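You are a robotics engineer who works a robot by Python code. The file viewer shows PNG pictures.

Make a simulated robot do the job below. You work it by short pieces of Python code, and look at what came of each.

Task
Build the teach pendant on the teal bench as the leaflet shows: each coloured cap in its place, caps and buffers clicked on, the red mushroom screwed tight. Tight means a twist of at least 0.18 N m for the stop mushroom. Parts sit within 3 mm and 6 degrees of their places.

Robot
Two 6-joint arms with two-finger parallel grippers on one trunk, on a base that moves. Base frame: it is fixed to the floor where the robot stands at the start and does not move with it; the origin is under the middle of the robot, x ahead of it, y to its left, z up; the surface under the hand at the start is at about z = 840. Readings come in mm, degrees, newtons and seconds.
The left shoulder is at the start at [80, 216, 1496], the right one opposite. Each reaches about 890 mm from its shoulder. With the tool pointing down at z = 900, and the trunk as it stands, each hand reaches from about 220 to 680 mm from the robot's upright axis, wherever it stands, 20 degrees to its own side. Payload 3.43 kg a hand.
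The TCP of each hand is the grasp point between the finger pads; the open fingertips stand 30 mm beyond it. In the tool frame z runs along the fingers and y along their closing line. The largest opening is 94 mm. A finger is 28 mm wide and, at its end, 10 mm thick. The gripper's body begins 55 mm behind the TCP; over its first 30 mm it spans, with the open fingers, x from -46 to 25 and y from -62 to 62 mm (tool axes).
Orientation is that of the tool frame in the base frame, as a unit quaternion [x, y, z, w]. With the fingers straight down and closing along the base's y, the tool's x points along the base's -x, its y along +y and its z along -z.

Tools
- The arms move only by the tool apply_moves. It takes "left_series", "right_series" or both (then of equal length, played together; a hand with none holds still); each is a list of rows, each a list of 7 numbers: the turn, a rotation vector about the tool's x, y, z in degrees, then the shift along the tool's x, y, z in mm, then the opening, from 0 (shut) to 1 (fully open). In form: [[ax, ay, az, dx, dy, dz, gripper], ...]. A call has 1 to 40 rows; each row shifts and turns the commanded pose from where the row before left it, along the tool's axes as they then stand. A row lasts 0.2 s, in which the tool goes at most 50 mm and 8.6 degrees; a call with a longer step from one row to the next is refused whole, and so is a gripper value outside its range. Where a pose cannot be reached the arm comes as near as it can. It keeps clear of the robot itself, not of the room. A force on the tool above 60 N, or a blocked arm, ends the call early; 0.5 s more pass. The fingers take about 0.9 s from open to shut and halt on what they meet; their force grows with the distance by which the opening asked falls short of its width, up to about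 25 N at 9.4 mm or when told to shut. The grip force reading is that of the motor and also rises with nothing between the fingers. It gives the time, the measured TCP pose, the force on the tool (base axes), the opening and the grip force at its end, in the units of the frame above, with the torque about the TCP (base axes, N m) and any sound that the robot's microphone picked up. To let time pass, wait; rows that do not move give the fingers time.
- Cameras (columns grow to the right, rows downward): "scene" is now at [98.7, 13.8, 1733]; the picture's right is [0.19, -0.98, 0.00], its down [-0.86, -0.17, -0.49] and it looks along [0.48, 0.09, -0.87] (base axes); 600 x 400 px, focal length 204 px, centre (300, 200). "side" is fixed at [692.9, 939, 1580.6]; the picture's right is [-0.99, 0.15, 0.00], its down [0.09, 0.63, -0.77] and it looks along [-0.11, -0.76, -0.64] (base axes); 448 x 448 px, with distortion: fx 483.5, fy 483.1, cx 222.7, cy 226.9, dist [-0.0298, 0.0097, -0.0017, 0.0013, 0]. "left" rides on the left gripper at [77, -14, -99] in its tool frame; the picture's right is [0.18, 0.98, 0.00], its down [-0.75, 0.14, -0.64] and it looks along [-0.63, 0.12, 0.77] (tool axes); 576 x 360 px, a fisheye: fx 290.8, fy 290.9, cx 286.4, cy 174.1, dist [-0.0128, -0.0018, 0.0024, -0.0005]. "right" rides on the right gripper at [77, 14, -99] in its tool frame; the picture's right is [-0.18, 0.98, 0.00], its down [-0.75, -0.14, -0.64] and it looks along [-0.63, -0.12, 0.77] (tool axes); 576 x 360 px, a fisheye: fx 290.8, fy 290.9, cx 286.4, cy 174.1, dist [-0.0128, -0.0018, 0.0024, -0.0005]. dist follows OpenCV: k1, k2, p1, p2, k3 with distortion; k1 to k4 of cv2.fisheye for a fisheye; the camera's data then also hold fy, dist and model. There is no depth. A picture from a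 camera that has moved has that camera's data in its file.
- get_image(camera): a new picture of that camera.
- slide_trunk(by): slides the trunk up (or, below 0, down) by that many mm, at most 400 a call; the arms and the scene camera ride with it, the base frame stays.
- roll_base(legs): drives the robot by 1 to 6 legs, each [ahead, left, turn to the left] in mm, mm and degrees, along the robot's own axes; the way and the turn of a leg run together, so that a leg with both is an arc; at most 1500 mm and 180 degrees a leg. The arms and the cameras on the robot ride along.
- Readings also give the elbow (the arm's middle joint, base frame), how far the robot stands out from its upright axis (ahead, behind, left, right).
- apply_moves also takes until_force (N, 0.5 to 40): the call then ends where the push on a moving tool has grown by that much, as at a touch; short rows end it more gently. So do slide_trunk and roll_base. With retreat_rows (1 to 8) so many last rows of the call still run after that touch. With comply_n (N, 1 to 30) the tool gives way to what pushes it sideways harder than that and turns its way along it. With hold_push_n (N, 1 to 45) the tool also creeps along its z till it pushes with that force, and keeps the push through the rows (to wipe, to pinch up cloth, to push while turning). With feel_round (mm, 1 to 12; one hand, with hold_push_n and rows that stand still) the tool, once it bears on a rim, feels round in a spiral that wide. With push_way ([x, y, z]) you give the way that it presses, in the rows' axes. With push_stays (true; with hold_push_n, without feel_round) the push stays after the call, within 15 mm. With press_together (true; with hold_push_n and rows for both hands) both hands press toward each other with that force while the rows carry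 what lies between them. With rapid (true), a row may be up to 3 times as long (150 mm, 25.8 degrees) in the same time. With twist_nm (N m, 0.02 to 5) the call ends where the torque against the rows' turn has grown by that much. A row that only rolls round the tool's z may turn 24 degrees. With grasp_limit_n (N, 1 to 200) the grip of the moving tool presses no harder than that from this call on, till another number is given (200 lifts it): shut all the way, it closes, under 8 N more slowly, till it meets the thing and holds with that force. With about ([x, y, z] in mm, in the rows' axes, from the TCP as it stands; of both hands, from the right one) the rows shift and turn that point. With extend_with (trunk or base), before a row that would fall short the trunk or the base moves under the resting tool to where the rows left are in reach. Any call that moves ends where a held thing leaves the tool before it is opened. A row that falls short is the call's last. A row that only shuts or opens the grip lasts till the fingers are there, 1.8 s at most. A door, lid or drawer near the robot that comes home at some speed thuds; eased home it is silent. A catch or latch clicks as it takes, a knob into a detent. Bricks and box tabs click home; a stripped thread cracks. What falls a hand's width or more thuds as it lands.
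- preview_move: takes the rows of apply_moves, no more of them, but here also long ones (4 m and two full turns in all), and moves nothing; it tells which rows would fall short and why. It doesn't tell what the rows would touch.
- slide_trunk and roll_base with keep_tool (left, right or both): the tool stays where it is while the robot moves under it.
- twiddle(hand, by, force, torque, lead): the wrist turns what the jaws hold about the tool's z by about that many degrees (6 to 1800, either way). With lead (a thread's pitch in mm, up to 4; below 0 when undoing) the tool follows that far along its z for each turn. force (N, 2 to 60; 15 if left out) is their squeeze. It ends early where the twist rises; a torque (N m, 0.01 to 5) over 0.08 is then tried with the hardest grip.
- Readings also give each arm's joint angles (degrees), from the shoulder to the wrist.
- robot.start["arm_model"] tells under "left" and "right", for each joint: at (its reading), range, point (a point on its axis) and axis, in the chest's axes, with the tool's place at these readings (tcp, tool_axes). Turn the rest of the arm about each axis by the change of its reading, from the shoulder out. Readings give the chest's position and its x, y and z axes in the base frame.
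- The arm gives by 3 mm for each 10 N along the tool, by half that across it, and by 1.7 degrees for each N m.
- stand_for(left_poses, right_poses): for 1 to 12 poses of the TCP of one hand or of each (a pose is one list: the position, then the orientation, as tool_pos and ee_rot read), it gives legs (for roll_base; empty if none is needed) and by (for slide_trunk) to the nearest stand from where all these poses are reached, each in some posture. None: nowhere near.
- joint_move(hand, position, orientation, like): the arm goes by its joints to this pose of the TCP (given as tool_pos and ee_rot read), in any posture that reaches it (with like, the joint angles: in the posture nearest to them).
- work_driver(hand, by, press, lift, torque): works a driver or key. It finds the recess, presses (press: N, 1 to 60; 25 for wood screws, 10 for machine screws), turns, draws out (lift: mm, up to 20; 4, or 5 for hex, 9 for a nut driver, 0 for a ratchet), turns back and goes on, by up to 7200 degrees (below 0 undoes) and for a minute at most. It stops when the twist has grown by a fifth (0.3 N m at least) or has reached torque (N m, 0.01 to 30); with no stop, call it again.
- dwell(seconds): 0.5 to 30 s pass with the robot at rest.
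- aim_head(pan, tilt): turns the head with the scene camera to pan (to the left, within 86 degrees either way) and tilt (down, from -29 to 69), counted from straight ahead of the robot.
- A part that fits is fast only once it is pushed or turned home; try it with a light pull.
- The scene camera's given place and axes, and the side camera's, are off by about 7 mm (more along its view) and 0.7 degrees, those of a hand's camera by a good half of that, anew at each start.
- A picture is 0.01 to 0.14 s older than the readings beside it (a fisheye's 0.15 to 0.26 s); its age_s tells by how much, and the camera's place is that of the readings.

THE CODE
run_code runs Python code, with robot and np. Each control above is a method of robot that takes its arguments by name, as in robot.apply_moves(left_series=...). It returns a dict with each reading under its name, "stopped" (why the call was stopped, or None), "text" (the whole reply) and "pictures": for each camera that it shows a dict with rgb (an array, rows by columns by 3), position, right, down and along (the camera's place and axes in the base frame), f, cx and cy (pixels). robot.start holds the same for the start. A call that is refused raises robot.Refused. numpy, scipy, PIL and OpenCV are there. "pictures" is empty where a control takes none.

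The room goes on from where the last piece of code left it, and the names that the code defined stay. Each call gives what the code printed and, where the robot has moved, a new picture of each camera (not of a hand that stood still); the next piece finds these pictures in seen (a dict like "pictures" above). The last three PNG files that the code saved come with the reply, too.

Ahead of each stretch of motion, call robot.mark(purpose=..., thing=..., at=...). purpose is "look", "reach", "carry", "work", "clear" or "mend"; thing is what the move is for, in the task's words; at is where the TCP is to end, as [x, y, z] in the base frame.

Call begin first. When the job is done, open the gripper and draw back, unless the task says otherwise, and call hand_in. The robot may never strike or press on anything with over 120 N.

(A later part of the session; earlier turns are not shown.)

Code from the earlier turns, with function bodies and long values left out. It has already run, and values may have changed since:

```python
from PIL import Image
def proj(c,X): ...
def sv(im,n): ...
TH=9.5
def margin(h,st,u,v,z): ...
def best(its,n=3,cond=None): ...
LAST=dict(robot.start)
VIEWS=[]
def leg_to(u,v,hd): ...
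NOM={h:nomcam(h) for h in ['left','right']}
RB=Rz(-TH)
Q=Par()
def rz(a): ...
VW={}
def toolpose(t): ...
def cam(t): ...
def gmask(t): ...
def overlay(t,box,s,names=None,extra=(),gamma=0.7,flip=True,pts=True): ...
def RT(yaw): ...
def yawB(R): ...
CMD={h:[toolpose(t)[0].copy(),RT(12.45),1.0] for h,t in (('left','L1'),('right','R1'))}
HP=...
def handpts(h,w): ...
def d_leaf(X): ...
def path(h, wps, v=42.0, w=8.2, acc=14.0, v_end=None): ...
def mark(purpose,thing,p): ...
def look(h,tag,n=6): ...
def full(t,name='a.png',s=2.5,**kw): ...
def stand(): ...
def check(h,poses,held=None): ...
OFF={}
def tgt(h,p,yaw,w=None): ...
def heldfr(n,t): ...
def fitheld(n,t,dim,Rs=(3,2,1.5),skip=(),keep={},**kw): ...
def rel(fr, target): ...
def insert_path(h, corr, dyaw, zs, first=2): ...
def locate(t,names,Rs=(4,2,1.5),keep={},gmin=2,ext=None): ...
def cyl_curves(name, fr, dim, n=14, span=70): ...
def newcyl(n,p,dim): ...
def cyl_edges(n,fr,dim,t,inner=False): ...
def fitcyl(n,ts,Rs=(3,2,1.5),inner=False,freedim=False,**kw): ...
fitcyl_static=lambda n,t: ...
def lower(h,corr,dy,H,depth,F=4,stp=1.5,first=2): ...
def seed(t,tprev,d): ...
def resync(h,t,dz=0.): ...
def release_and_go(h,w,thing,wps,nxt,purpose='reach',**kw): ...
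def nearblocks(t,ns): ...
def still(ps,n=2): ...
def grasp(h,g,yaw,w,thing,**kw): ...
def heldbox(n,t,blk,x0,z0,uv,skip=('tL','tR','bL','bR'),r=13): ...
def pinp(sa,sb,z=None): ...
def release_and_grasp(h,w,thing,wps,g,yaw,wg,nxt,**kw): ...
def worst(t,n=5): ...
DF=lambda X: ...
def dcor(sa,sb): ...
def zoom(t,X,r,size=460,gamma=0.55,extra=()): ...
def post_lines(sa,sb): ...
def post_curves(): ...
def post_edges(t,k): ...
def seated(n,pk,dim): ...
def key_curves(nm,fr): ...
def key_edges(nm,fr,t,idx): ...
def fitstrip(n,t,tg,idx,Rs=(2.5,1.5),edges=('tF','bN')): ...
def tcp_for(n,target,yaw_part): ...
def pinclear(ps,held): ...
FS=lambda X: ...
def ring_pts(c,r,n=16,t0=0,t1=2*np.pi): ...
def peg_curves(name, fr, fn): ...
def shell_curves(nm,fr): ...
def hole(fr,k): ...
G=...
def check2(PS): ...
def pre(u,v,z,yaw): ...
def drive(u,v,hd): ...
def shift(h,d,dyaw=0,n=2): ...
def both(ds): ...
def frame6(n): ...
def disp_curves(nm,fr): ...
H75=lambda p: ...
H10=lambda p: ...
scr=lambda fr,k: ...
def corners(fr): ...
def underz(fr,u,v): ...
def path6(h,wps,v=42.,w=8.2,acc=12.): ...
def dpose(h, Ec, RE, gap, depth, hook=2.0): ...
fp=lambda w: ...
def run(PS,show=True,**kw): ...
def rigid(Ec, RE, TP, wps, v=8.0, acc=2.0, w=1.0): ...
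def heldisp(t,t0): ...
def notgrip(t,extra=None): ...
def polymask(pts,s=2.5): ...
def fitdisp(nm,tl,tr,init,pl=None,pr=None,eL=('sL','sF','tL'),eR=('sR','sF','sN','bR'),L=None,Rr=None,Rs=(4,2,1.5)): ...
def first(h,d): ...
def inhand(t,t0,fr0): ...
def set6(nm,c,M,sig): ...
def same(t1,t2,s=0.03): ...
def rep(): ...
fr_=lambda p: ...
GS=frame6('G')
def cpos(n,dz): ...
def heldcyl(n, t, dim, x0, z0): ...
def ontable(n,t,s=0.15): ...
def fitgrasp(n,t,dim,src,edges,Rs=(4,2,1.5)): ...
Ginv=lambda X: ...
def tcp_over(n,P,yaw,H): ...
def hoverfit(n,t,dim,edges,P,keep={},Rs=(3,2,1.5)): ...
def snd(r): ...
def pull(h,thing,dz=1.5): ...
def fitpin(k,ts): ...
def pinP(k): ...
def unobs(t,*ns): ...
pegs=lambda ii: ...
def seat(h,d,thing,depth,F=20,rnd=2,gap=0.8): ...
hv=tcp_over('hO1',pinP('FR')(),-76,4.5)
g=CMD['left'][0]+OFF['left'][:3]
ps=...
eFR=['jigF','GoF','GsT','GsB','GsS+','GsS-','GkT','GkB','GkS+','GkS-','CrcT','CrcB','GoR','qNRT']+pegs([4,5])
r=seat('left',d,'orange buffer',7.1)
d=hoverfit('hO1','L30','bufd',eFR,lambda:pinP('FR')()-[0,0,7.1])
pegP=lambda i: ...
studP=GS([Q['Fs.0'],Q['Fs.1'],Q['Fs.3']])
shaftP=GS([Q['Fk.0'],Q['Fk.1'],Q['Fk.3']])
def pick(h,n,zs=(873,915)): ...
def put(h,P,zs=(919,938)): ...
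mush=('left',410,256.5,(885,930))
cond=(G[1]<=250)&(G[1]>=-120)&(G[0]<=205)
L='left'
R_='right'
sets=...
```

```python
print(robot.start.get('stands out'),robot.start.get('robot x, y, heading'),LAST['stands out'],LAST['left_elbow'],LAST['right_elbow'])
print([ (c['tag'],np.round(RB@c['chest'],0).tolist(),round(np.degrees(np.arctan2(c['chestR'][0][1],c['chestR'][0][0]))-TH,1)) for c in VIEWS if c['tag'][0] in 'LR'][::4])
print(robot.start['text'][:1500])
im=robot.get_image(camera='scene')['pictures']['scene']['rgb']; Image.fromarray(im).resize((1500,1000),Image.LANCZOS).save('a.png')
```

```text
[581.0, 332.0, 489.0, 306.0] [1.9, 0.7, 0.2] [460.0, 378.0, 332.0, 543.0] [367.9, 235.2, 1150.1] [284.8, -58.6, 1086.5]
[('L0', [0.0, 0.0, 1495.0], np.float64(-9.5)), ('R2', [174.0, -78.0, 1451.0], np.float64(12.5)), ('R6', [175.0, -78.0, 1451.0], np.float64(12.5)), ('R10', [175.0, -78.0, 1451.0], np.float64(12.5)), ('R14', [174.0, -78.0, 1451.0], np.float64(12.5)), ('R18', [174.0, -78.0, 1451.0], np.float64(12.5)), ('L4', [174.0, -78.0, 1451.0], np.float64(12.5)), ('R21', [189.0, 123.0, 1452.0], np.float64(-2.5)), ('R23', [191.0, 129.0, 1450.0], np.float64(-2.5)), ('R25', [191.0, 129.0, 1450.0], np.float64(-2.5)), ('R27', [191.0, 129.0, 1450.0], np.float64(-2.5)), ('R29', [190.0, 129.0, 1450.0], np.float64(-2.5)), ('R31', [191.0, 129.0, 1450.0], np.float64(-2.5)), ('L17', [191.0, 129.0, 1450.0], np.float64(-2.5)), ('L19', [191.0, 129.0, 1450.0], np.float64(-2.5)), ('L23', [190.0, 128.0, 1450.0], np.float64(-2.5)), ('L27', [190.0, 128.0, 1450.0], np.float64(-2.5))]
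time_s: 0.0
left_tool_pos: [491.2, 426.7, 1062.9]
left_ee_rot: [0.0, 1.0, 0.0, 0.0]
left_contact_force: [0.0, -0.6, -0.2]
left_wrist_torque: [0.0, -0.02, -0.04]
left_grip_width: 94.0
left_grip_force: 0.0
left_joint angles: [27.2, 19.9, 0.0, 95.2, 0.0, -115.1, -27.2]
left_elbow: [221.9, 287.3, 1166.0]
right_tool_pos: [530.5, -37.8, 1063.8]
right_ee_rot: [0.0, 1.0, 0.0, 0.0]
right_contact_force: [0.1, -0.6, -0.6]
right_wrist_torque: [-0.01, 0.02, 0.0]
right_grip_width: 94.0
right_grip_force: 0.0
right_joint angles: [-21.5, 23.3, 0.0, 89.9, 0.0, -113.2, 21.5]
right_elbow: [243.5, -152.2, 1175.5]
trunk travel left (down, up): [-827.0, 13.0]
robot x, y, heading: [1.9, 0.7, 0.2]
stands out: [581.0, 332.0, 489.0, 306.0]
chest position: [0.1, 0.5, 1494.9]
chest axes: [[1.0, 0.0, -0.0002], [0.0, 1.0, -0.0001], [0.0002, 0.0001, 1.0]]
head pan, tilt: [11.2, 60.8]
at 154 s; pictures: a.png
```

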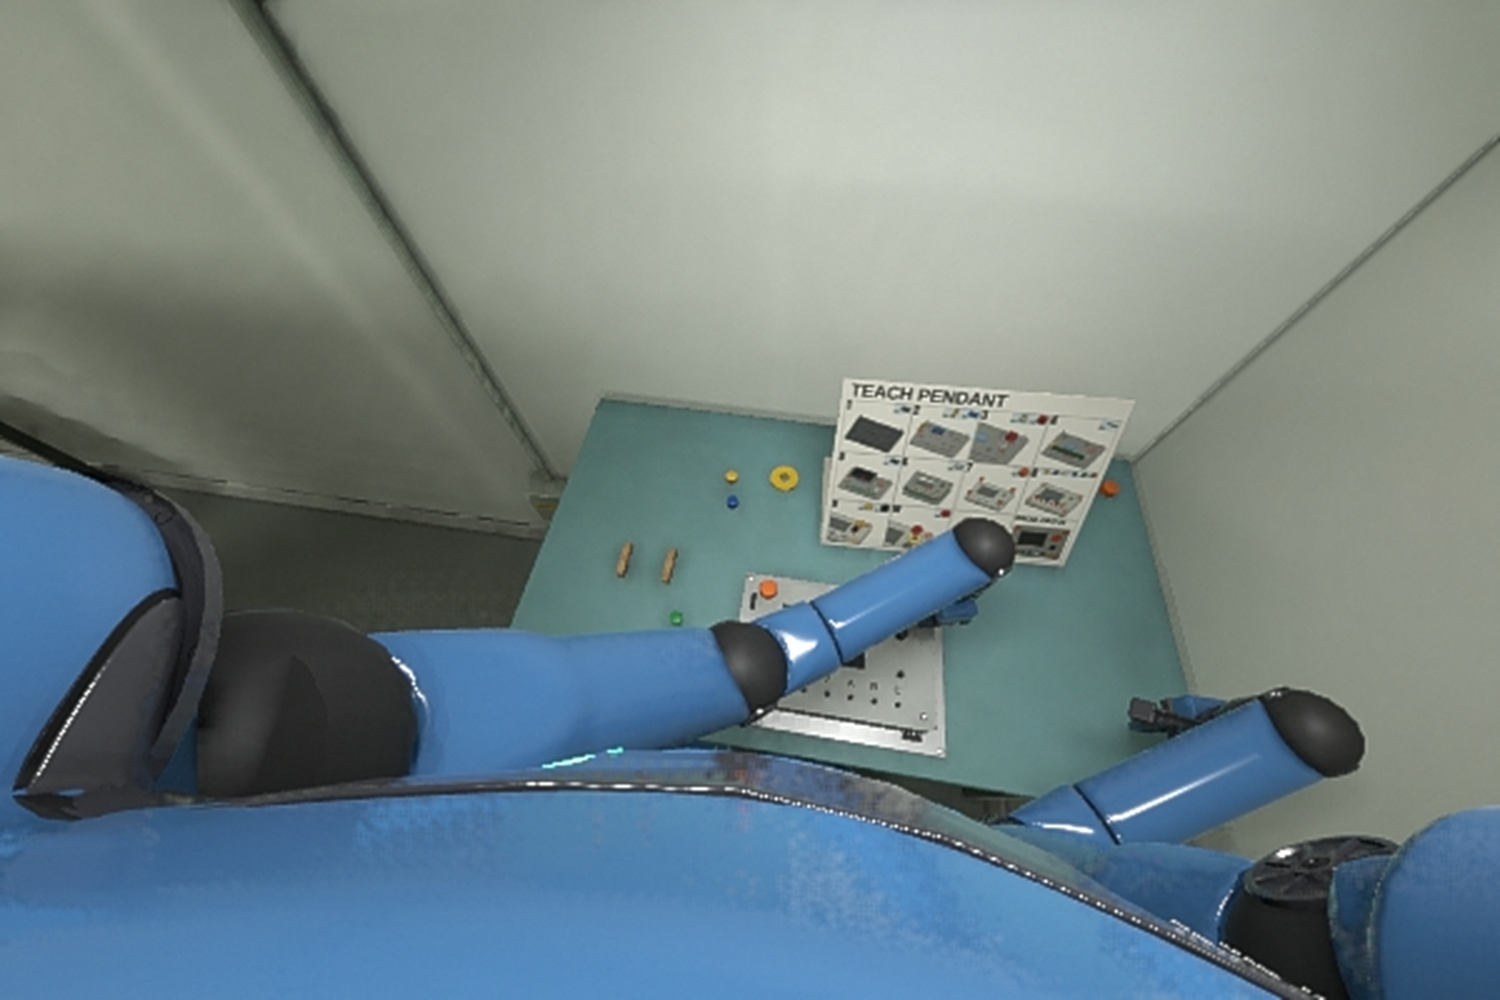

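```python
ims=[]
for t in ('L21','R34','L16','L29'):
    g=(255*(VW[t]['f32']/255.)**0.7).clip(0,255).astype(np.uint8)[::-1,::-1]; ims.append(g)
M=np.concatenate([np.concatenate(ims[:2],1),np.concatenate(ims[2:],1)],0); Image.fromarray(M).resize((1728,1080),Image.LANCZOS).save('a.png')
tags=[c['tag'] for c in VIEWS if c['tag'][0] in 'LR' and c['tag'] in VW and c['hand'] in NOM]
# which hand pictures look toward the base?
out=[]
for t in tags:
    c=cam(t); ch=RB@VW[t]['chest']; ang=np.radians(np.arange(0,360,10)); X=np.stack([ch[0]+300*np.cos(ang),ch[1]+300*np.sin(ang),np.full(36,250.)],-1)
    uv=proj(c,X); ok=(uv[:,0]>0)&(uv[:,0]<576)&(uv[:,1]>0)&(uv[:,1]<360)&((X-c['position'])@c['along']>0)
    lam=(c['position'][2]-840)/(c['position'][2]-250); ok&=(c['position'][0]+lam*(X[:,0]-c['position'][0]))<370
    m=gmask(t); ok&=np.array([o and not m[int(y),int(x)] for o,(x,y) in zip(ok,uv)])
    out.append((int(ok.sum()),t))
print(sorted(out)[::-1][:12])
```

```text
[(11, 'L5'), (11, 'L4'), (8, 'R36'), (8, 'R35'), (8, 'R34'), (6, 'L23'), (6, 'L22'), (5, 'L21'), (3, 'L13'), (1, 'R28'), (1, 'R25'), (1, 'L10')]
at 154 s; pictures: a.png
```

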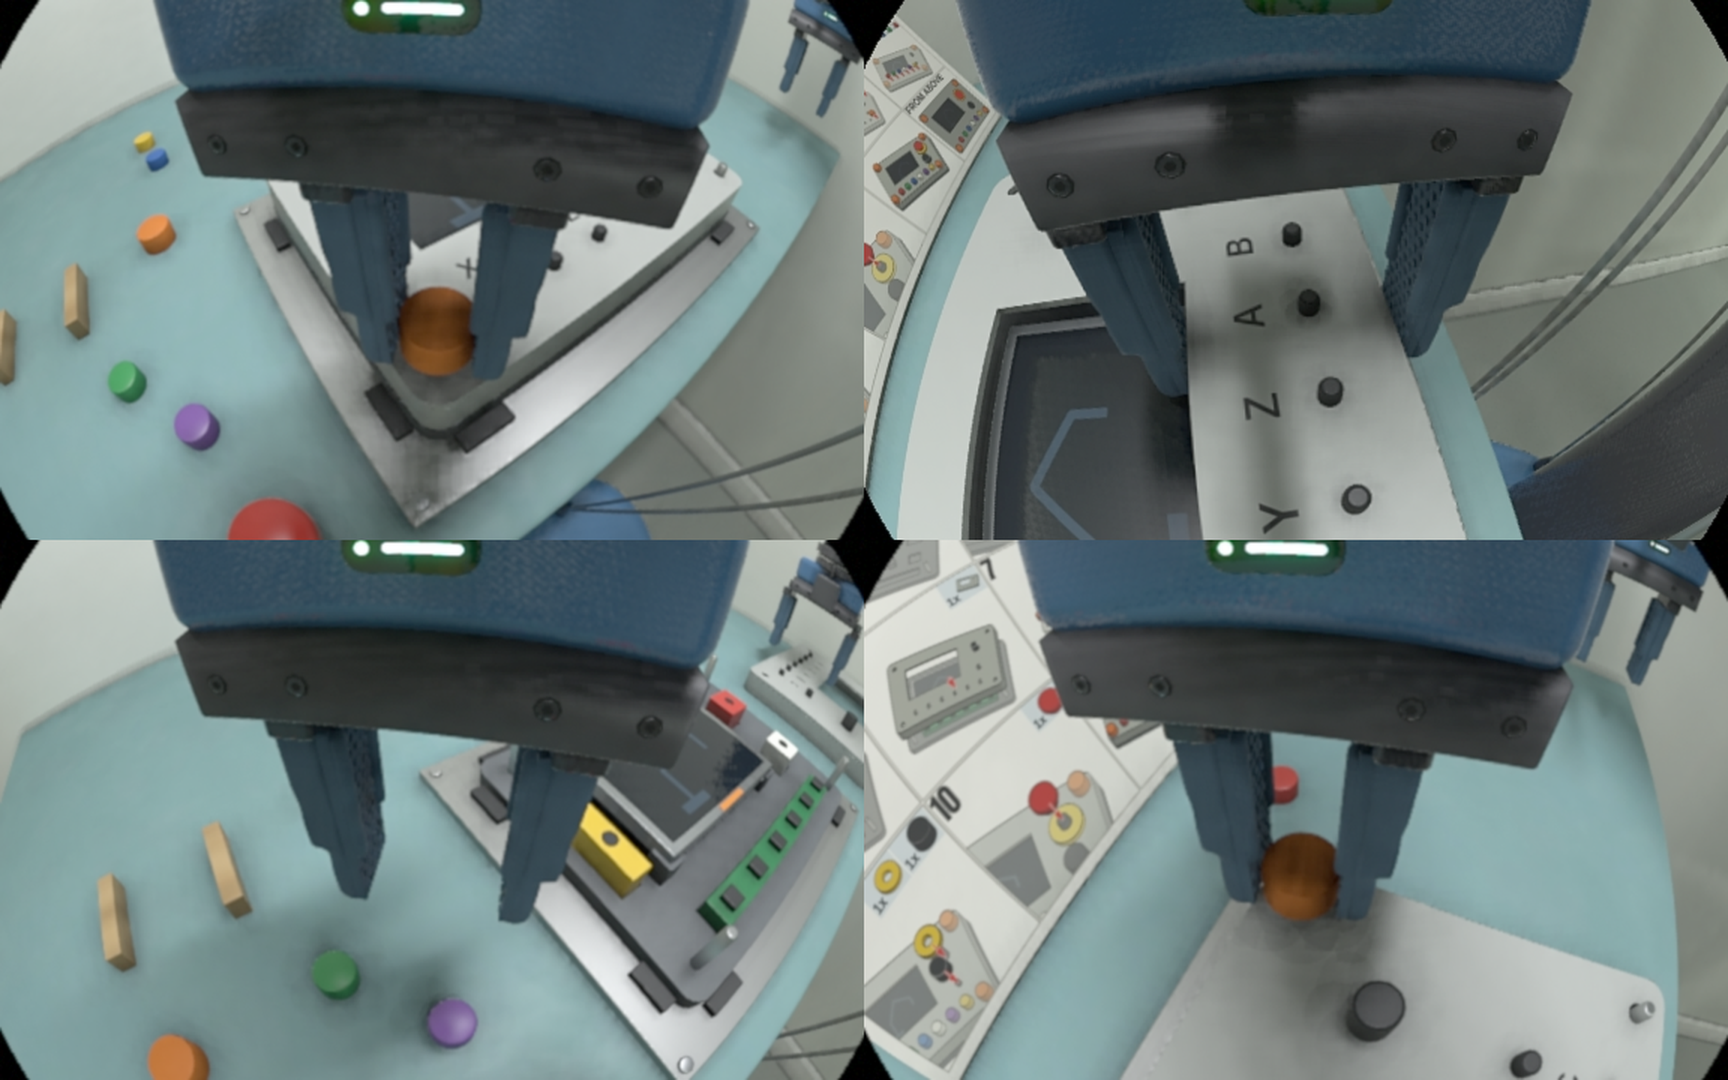

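```python
ims=[]
for t in ('L21','R34','L4','L5'):
    c=cam(t); ch=RB@VW[t]['chest']; ang=np.radians(np.arange(0,361,5)); ex=[]
    for r_,z in ((200,250.),(300,250.)):
        X=np.stack([ch[0]+r_*np.cos(ang),ch[1]+r_*np.sin(ang),np.full(len(ang),z)],-1); ex.append(X[((X-c['position'])@c['along']>100)])
    ex.append(np.linspace([-400,-512,0],[600,-512,0],30))
    ims.append(overlay(t,(0,0,576,360),1.5,names=[],extra=[e for e in ex if len(e)>1],gamma=0.6))
Image.fromarray(np.concatenate([np.concatenate(ims[:2],1),np.concatenate(ims[2:],1)],0)).save('a.png')
```

```text
at 154 s; pictures: a.png
```

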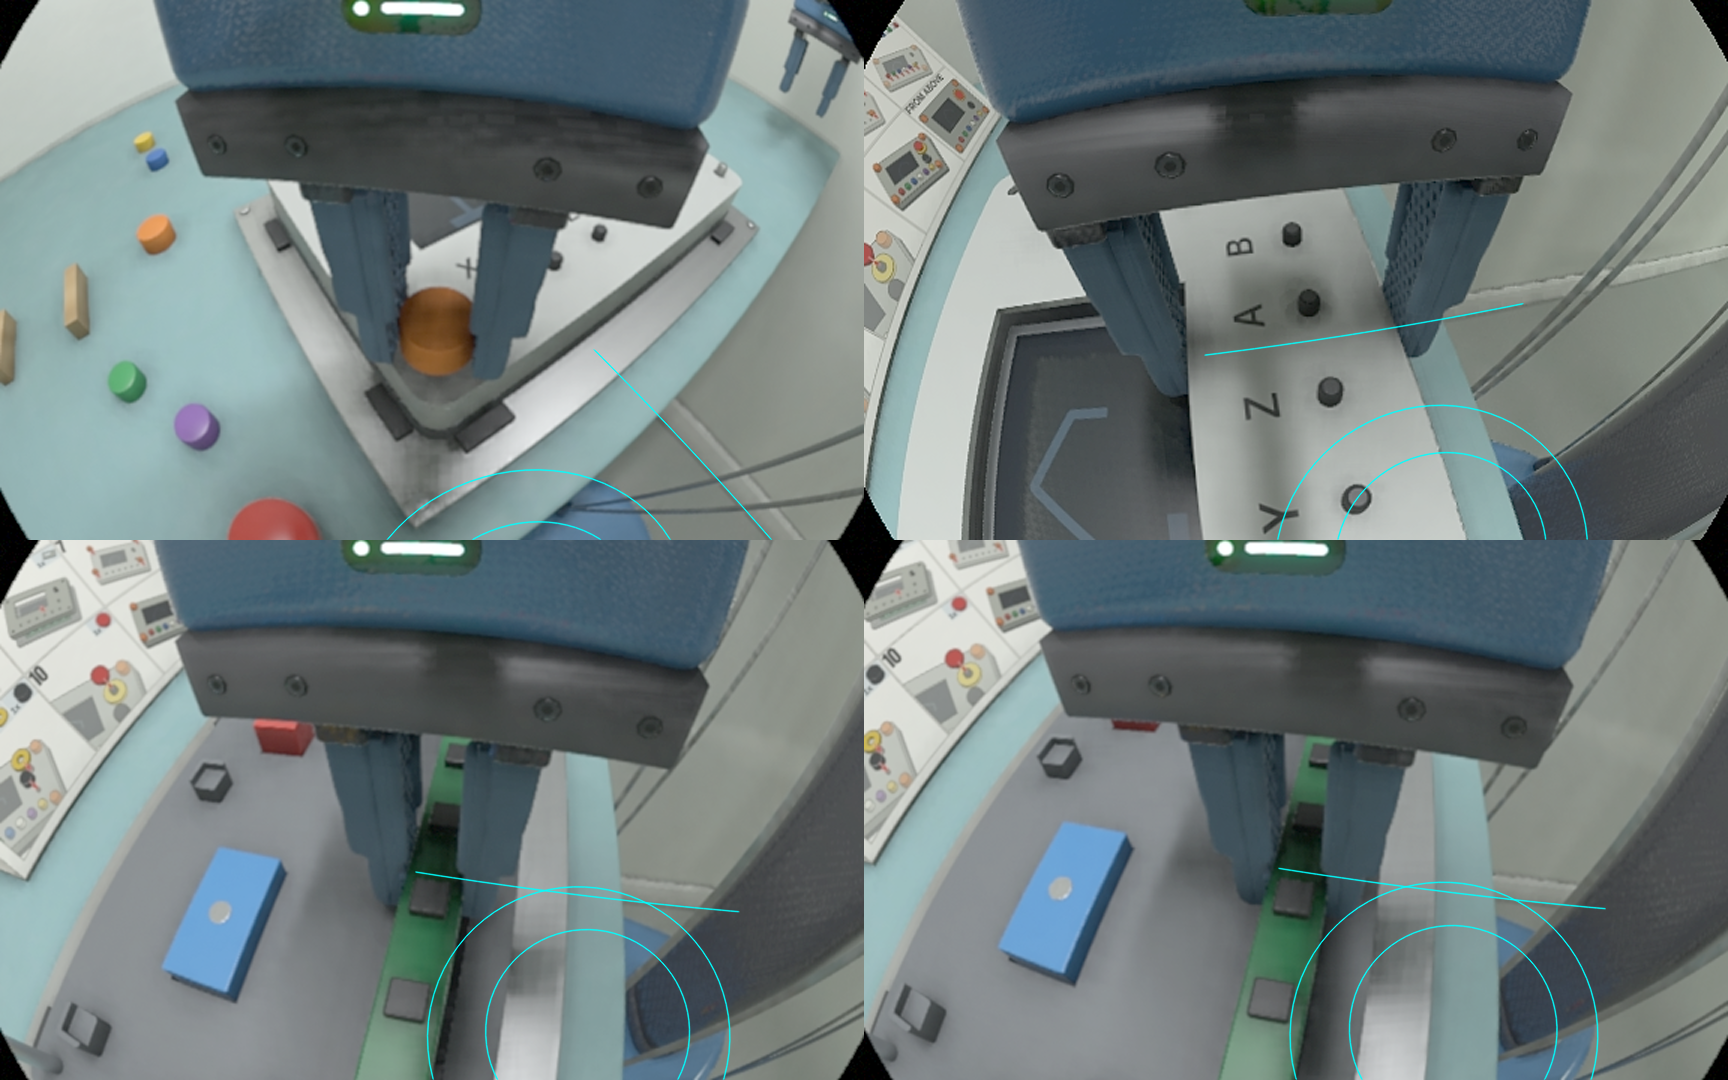

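```python
OFF['left']=np.array([0.3,-0.3,-0.8,0.])
p=CMD['left'][0]+OFF['left'][:3]; g=cpos('Cb',2.8)
r=release_and_grasp('left',38,'orange buffer',[tgt('left',p+[0,0,13],-75.5,38),tgt('left',p+[14,40,21],-75,38),tgt('left',[660,130,936],-66,38),tgt('left',[735,230,915],-58,38)],g,-56,38,'blue cap',v=44,acc=10)
look('left','L31')
full('L31','a.png',names=['jigL','jigF','GoL','GbL','GoF','GbF','CbcT','CbcB','CycT','CycB','RgcT','RgcB'])
```

```text
14 {'leaf': 59, 'wallR': 367, 'wallF': 147, 'other': 145, 'tipz': 843, 'arm': 31}
stopped: None | t 159.5
left uvz [759.6 249.3 872.3] yaw -55.76 zax [-0.61  0.12] F [-0.8  0.2  1.3] T [ 0.    0.02 -0.04] w 20.5 gf 25.3 q [-8.1, 23.1, 0.0, 63.7, 0.0, -87.4, -45.2]
{'left_mean force': [0.12, -0.29, 0.92], 'right_mean force': [0.01, -0.06, -0.03]}
at 160 s; pictures: scene, left, side, a.png
```

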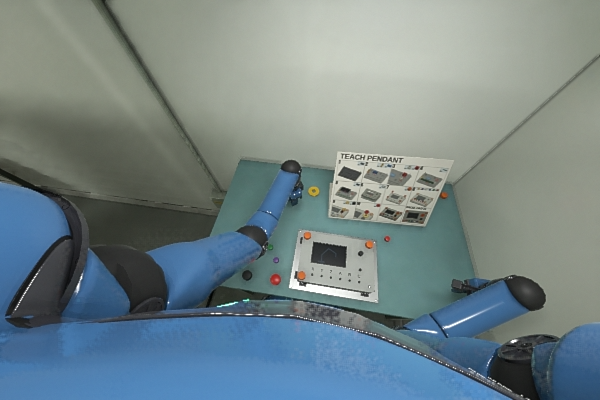

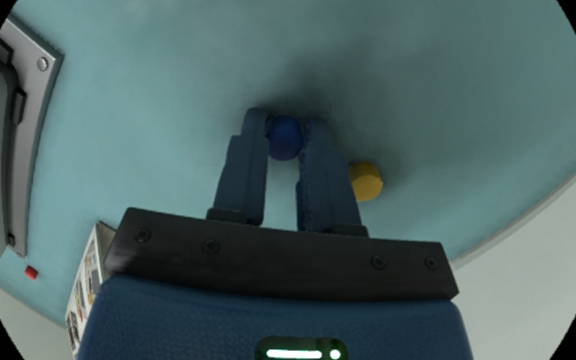

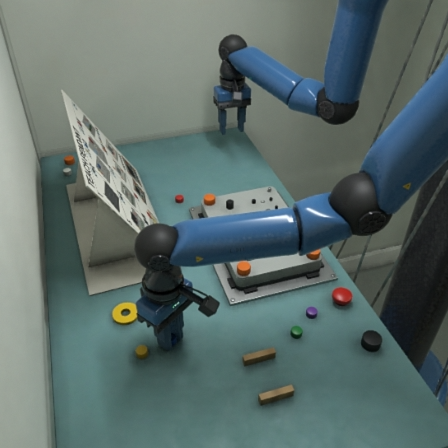

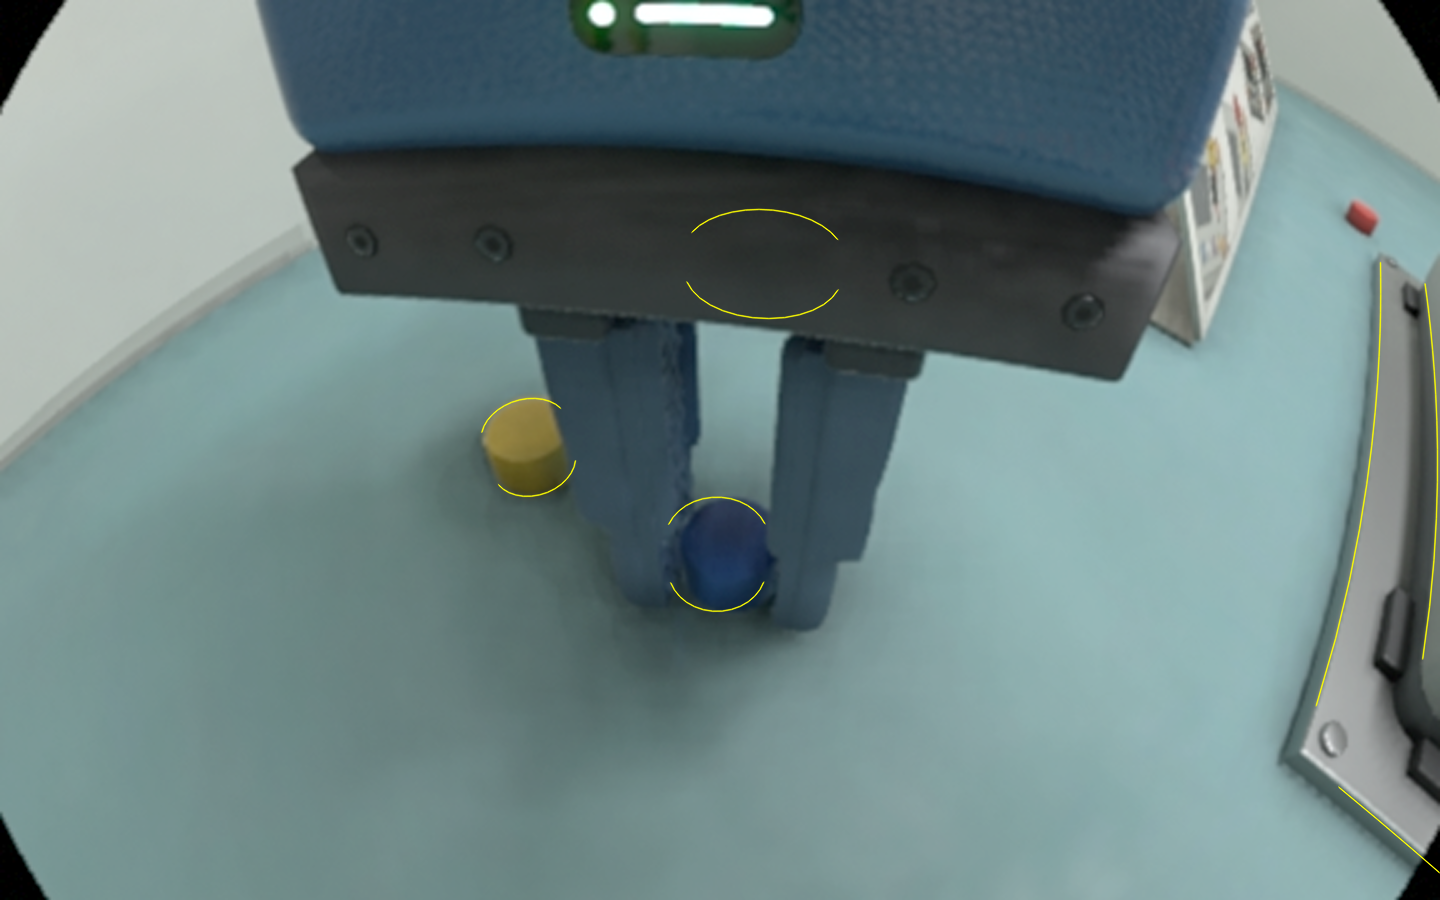

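```python
fitgrasp('hCb','L31','capd','Cb',['jigF','jigL','GbF','CycT','CycB','CrcT','CrcB'])
print(HP.shape,HP.min(0),HP.max(0))
for st_ in [(195,-112,35,1450),(195,-115,38,1450),(200,-115,35,1450),(200,-120,36,1450),(195,-120,36,1435),(200,-120,38,1440)]:
    print(st_,[round(float(min(margin(h,st_,u,v_,z) for z in zs))) for h,u,v_,zs in sets['B']+[pick(L,'Cg'),pick(L,'Cp'),put(L,pegP(1)),put(L,pegP(2))]])
```

```text
hCb.0=-0.98(0.14) hCb.1=-0.04(0.13) hCb.2=33.13(0.19) hCb.3=0.00(0.00) hCb.4=0.33(0.26) hCb.5=-0.30(0.26)
[(0.49, 'CrcT'), (0.43, 'CycT'), (0.33, 'jigF'), (0.33, 'GbF'), (0.28, 'hCbL31cT')]
tool [759.29 250.27 872.79] [ 0.17  0.81  0.26 -0.02 -0.02 -0.08] off [-1.98 -0.9  -0.49  0.14]
(42, 3) [ -48.  -62. -125.] [ 28.  62. -55.]
(195, -112, 35, 1450) [13, 21, 63, 19, 42, 41, 77, 64, 38, 38]
(195, -115, 38, 1450) [16, 24, 49, 16, 41, 42, 81, 66, 38, 38]
(200, -115, 35, 1450) [18, 25, 63, 13, 42, 41, 76, 63, 39, 38]
(200, -120, 36, 1450) [20, 27, 63, 14, 42, 41, 78, 64, 38, 38]
(195, -120, 36, 1435) [25, 32, 49, 22, 29, 26, 66, 52, 25, 25]
(200, -120, 38, 1440) [27, 35, 50, 11, 33, 32, 72, 57, 29, 29]
at 160 s; pictures: a.png
```

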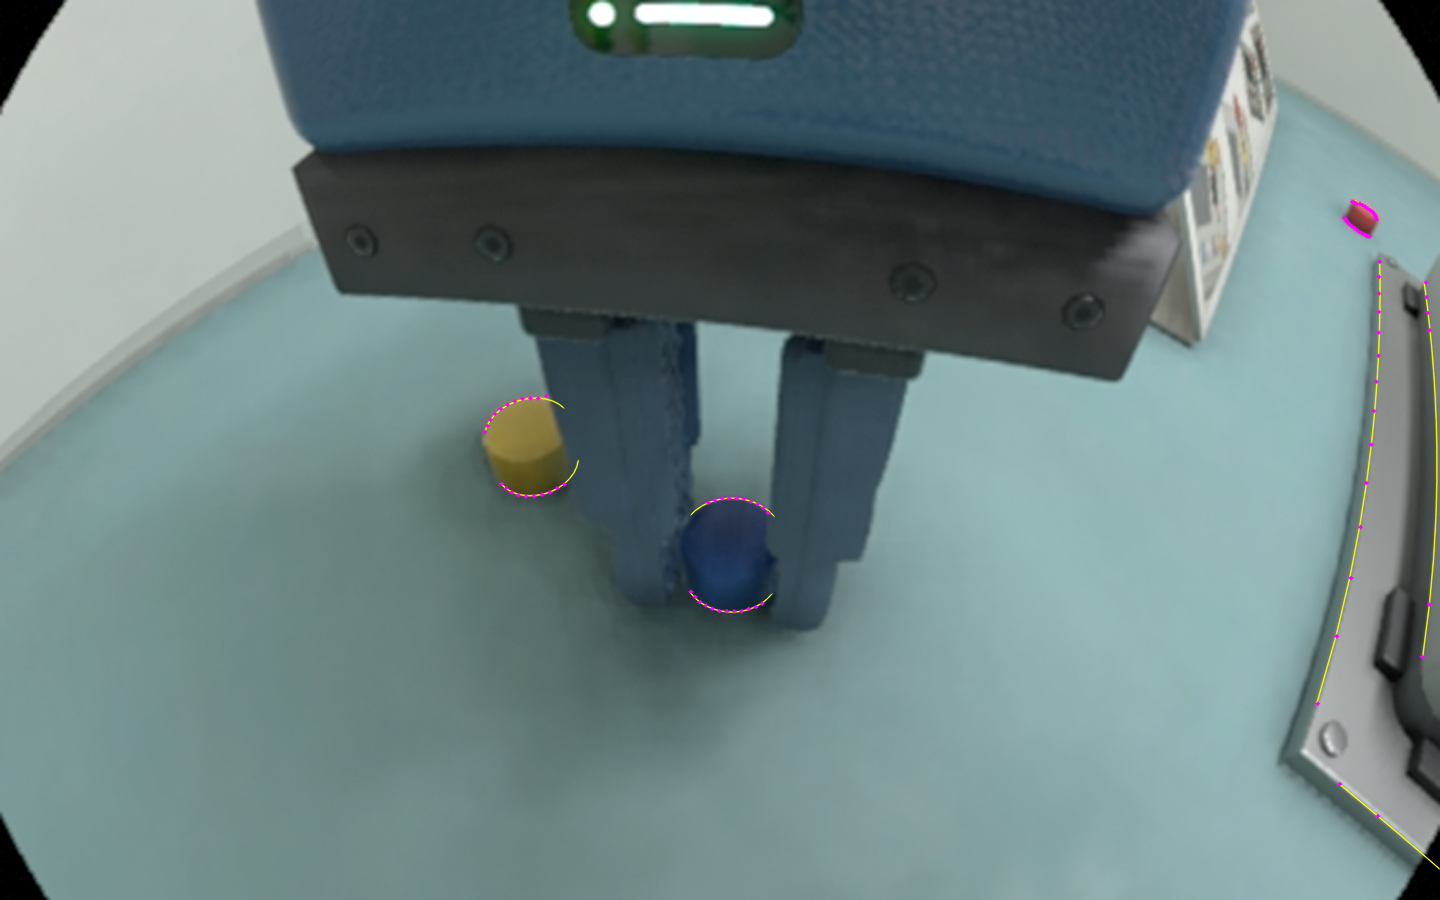

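```python
def simdrive(u,v,hd,poses,n=8):
    leg=leg_to(u,v,hd); u0,v0,h0,_=stand(); x,y,a=LAST['robot x, y, heading']; b0=RB@np.array([x,y,0]); out=[]
    for f in np.linspace(0,1,n+1):
        th=np.radians(leg[2]*f); V=np.eye(2) if abs(th)<1e-6 else np.array([[np.sin(th),-(1-np.cos(th))],[1-np.cos(th),np.sin(th)]])/th
        b=b0+rz(h0)@np.r_[V@(np.array(leg[:2])*f),0]; Rr=rz(leg[2]*f); row=[b[:2].round(0).tolist()]
        for h,(p,R,g) in poses.items():
            p2=b+Rr@(p-b0); R2=Rr@R; X=handpts(h,94*g)@R2.T+p2
            row.append((h[0],p2.round(0).tolist(),round(yawB(R2)),'leaf',round(float(d_leaf(X).min())),'wall',round(float(X[:,1].min()+512))))
        out.append(row)
    for r_ in out: print(r_)
    return leg
pW=np.array([690,270,928.])
print(simdrive(197,-118,36,{'left':(pW,RT(-80),0.22),'right':tuple(CMD['right'])}))
def cornercheck(P,yaw,w):
    X=handpts('right',w)@RT(yaw).T+P; wr=np.linspace(P+[0,0,125],P+[0,0,205],4)
    return round(float(d_leaf(X).min())),round(float(X[:,1].min()+512)),round(float(985-X[:,0].max())),round(float(d_leaf(wr).min()-42))
for n,w in (('O4',44),('Cw',38)):
    for y in (-90,-75,-60,-45,-30,-15,0,20,45,60,75,90): print(n,y,cornercheck(cpos(n,3),y,w),cornercheck(cpos(n,25),y,w))
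for u in (700,750,800,850):
    print(u,[(y,cornercheck(np.array([u,-432,905.]),y,44)[:2]) for y in (-55,-40,-20,-10,0,10)])
```

```text
[[191.0, 127.0], ('l', [690.0, 270.0, 928.0], -80, 'leaf', 154, 'wall', 726), ('r', [432.0, -375.0, 932.0], -90, 'leaf', 267, 'wall', 89)]
[[183.0, 97.0], ('l', [668.0, 281.0, 928.0], -75, 'leaf', 175, 'wall', 733), ('r', [465.0, -383.0, 932.0], -85, 'leaf', 237, 'wall', 77)]
[[177.0, 66.0], ('l', [645.0, 291.0, 928.0], -70, 'leaf', 195, 'wall', 739), ('r', [499.0, -388.0, 932.0], -80, 'leaf', 207, 'wall', 68)]
[[174.0, 35.0], ('l', [621.0, 298.0, 928.0], -66, 'leaf', 214, 'wall', 743), ('r', [533.0, -391.0, 932.0], -76, 'leaf', 177, 'wall', 61)]
[[173.0, 4.0], ('l', [597.0, 304.0, 928.0], -61, 'leaf', 232, 'wall', 745), ('r', [567.0, -390.0, 932.0], -71, 'leaf', 146, 'wall', 58)]
[[175.0, -27.0], ('l', [572.0, 307.0, 928.0], -56, 'leaf', 249, 'wall', 746), ('r', [600.0, -387.0, 932.0], -66, 'leaf', 117, 'wall', 58)]
[[180.0, -58.0], ('l', [547.0, 309.0, 928.0], -51, 'leaf', 265, 'wall', 746), ('r', [634.0, -381.0, 932.0], -61, 'leaf', 87, 'wall', 61)]
[[187.0, -88.0], ('l', [523.0, 308.0, 928.0], -46, 'leaf', 280, 'wall', 744), ('r', [667.0, -372.0, 932.0], -56, 'leaf', 56, 'wall', 68)]
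[[197.0, -118.0], ('l', [498.0, 305.0, 928.0], -41, 'leaf', 293, 'wall', 740), ('r', [699.0, -360.0, 932.0], -51, 'leaf', 26, 'wall', 77)]
[-65.79415646682622, -240.99089052481244, 38.6]
O4 -90 (67, 18, 27, 76) (57, 18, 27, 75)
O4 -75 (45, 6, 17, 76) (35, 6, 17, 75)
O4 -60 (31, -5, 12, 76) (25, -5, 12, 75)
O4 -45 (30, -10, 12, 76) (21, -10, 12, 75)
O4 -30 (31, -11, 18, 76) (32, -11, 18, 75)
O4 -15 (53, -6, 28, 76) (52, -6, 28, 75)
O4 0 (77, 4, 41, 76) (72, 4, 41, 75)
O4 20 (81, -1, 24, 76) (74, -1, 24, 75)
O4 45 (83, -11, 12, 76) (74, -11, 12, 75)
O4 60 (72, -27, 12, 76) (64, -27, 12, 75)
O4 75 (66, -36, 17, 76) (61, -36, 17, 75)
O4 90 (70, -39, 27, 76) (66, -39, 27, 75)
Cw -90 (46, 76, 16, 28) (38, 76, 16, 24)
Cw -75 (52, 63, 7, 28) (43, 63, 7, 24)
Cw -60 (32, 53, 2, 28) (21, 53, 2, 24)
Cw -45 (13, 47, 2, 28) (3, 47, 2, 24)
Cw -30 (5, 47, 7, 28) (5, 47, 7, 24)
Cw -15 (3, 52, 18, 28) (9, 52, 18, 24)
Cw 0 (22, 62, 30, 28) (21, 62, 30, 24)
Cw 20 (47, 57, 14, 28) (37, 57, 14, 24)
Cw 45 (51, 47, 2, 28) (45, 47, 2, 24)
Cw 60 (60, 31, 2, 28) (50, 31, 2, 24)
Cw 75 (50, 21, 7, 28) (39, 21, 7, 24)
Cw 90 (38, 19, 16, 28) (28, 19, 16, 24)
700 [(-55, (62, 7)), (-40, (66, 3)), (-20, (58, 6)), (-10, (52, 11)), (0, (52, 18)), (10, (56, 15))]
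750 [(-55, (40, 7)), (-40, (37, 3)), (-20, (42, 6)), (-10, (40, 11)), (0, (34, 18)), (10, (27, 15))]
800 [(-55, (32, 7)), (-40, (35, 3)), (-20, (29, 6)), (-10, (31, 11)), (0, (35, 18)), (10, (34, 15))]
850 [(-55, (6, 7)), (-40, (18, 3)), (-20, (42, 6)), (-10, (40, 11)), (0, (38, 18)), (10, (40, 15))]
at 160 s; pictures: none, as the robot has not moved
```

```python
look('right','R37')
ex=[np.linspace([370,v,Q['tz']],[985,v,Q['tz']],40) for v in (-500,-512)]
sv(overlay('R37',(0,0,576,360),2.5,names=['O4cT','O4cB','CwcT','CwcB'],extra=ex),'a.png')
sv(overlay('R37',(230,170,370,240),10,names=[],extra=ex),'b.png')
print([ (t,toolpose(t)[0].round(0).tolist()) for t in VW if VW[t]['hand']=='right' and t[0]=='R' and toolpose(t)[0][1]<-200])
```

```text
[('R2', [702.0, -410.0, 917.0]), ('R3', [705.0, -408.0, 879.0]), ('R8', [825.0, -416.0, 909.0]), ('R9', [828.0, -413.0, 880.0]), ('R12', [648.0, -235.0, 913.0]), ('R13', [647.0, -236.0, 881.0]), ('R16', [659.0, -325.0, 880.0]), ('R19', [591.0, -200.0, 949.0]), ('R31', [543.0, -319.0, 906.0]), ('R32', [542.0, -319.0, 889.0]), ('R33', [544.0, -319.0, 913.0]), ('R37', [433.0, -373.0, 932.0])]
at 160 s; pictures: a.png, b.png
```

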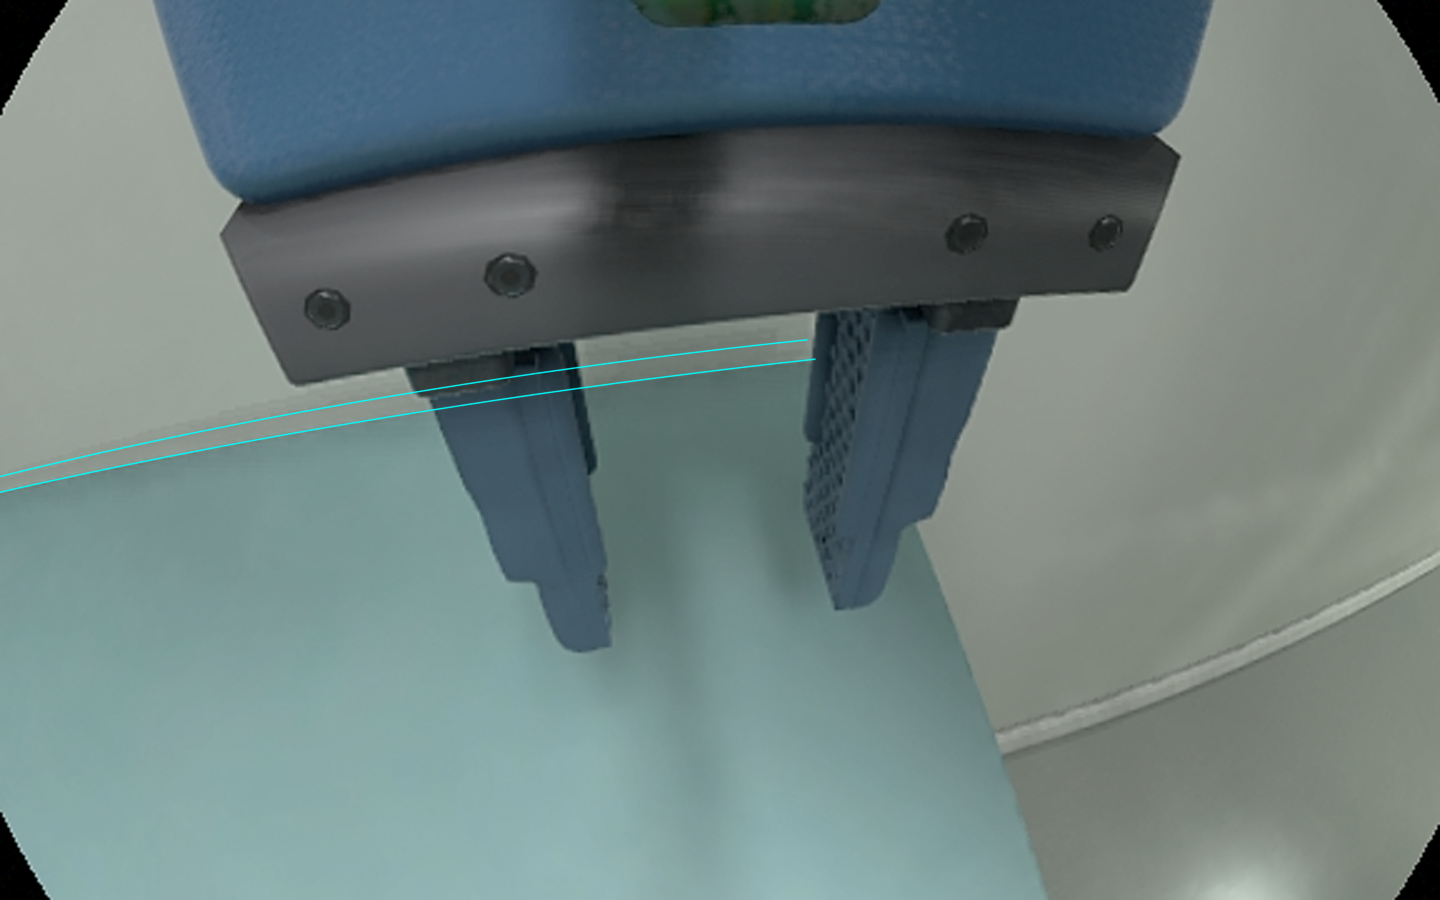

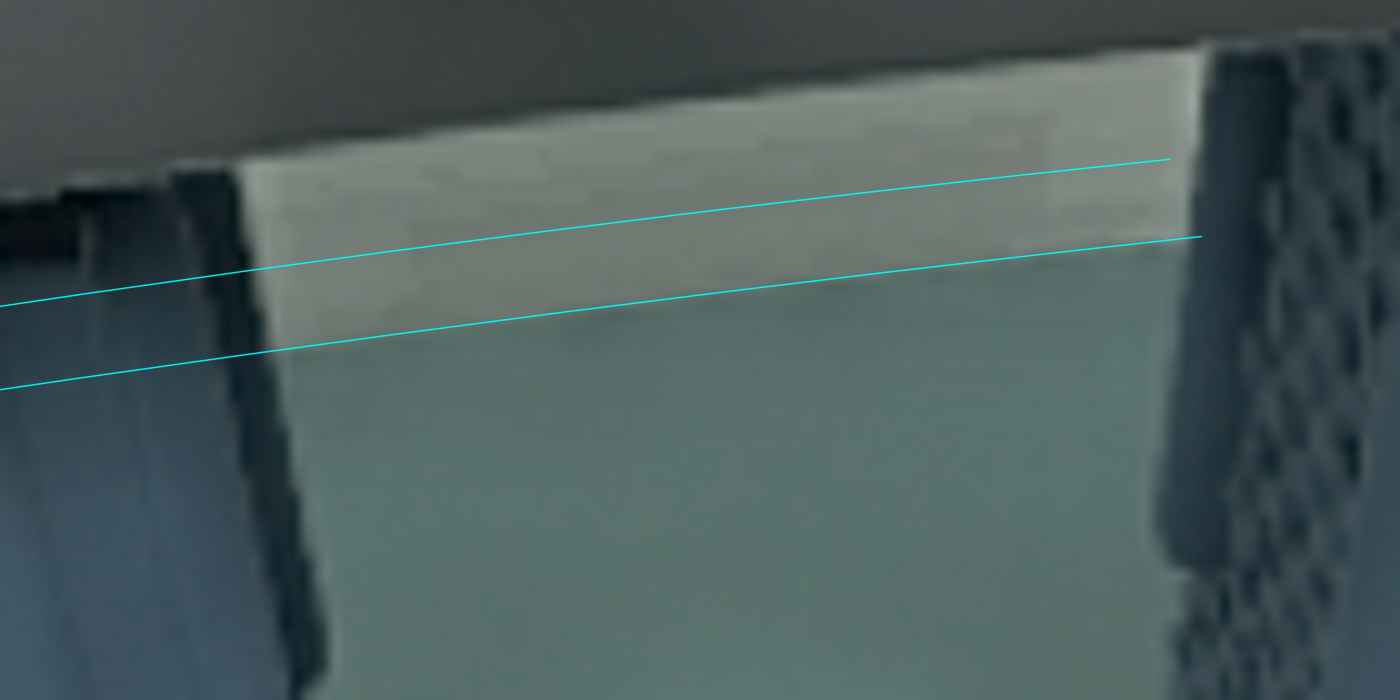

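```python
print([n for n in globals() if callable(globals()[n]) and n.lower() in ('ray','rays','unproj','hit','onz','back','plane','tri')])
ex=[np.linspace([-900,v,0],[500,v,0],60) for v in (-512,-542)]
sv(overlay('R37',(0,40,190,160),7,names=[],extra=ex),'a.png')
sv(overlay('R34',(0,120,190,200),7,names=[],extra=ex),'b.png')
ex=[np.linspace([u,v,700],[u,v,1500],40) for u,v in ((985,-512),(1000,-530))]+[np.linspace([370,-499.5,Q['tz']],[985,-499.5,Q['tz']],40),np.linspace([970,-499.5,Q['tz']],[970,0,Q['tz']],40)]
ims=[overlay(t,(0,0,576,360),1.5,names=[],extra=ex) for t in ('R2','R8','R9','R16')]
Image.fromarray(np.concatenate([np.concatenate(ims[:2],1),np.concatenate(ims[2:],1)],0)).save('c.png')
print([(t,round(yawB(toolpose(t)[1]))) for t in ('R2','R8','R9','R16')])
```

```text
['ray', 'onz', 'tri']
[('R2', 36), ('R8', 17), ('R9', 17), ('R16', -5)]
at 160 s; pictures: a.png, b.png, c.png
```

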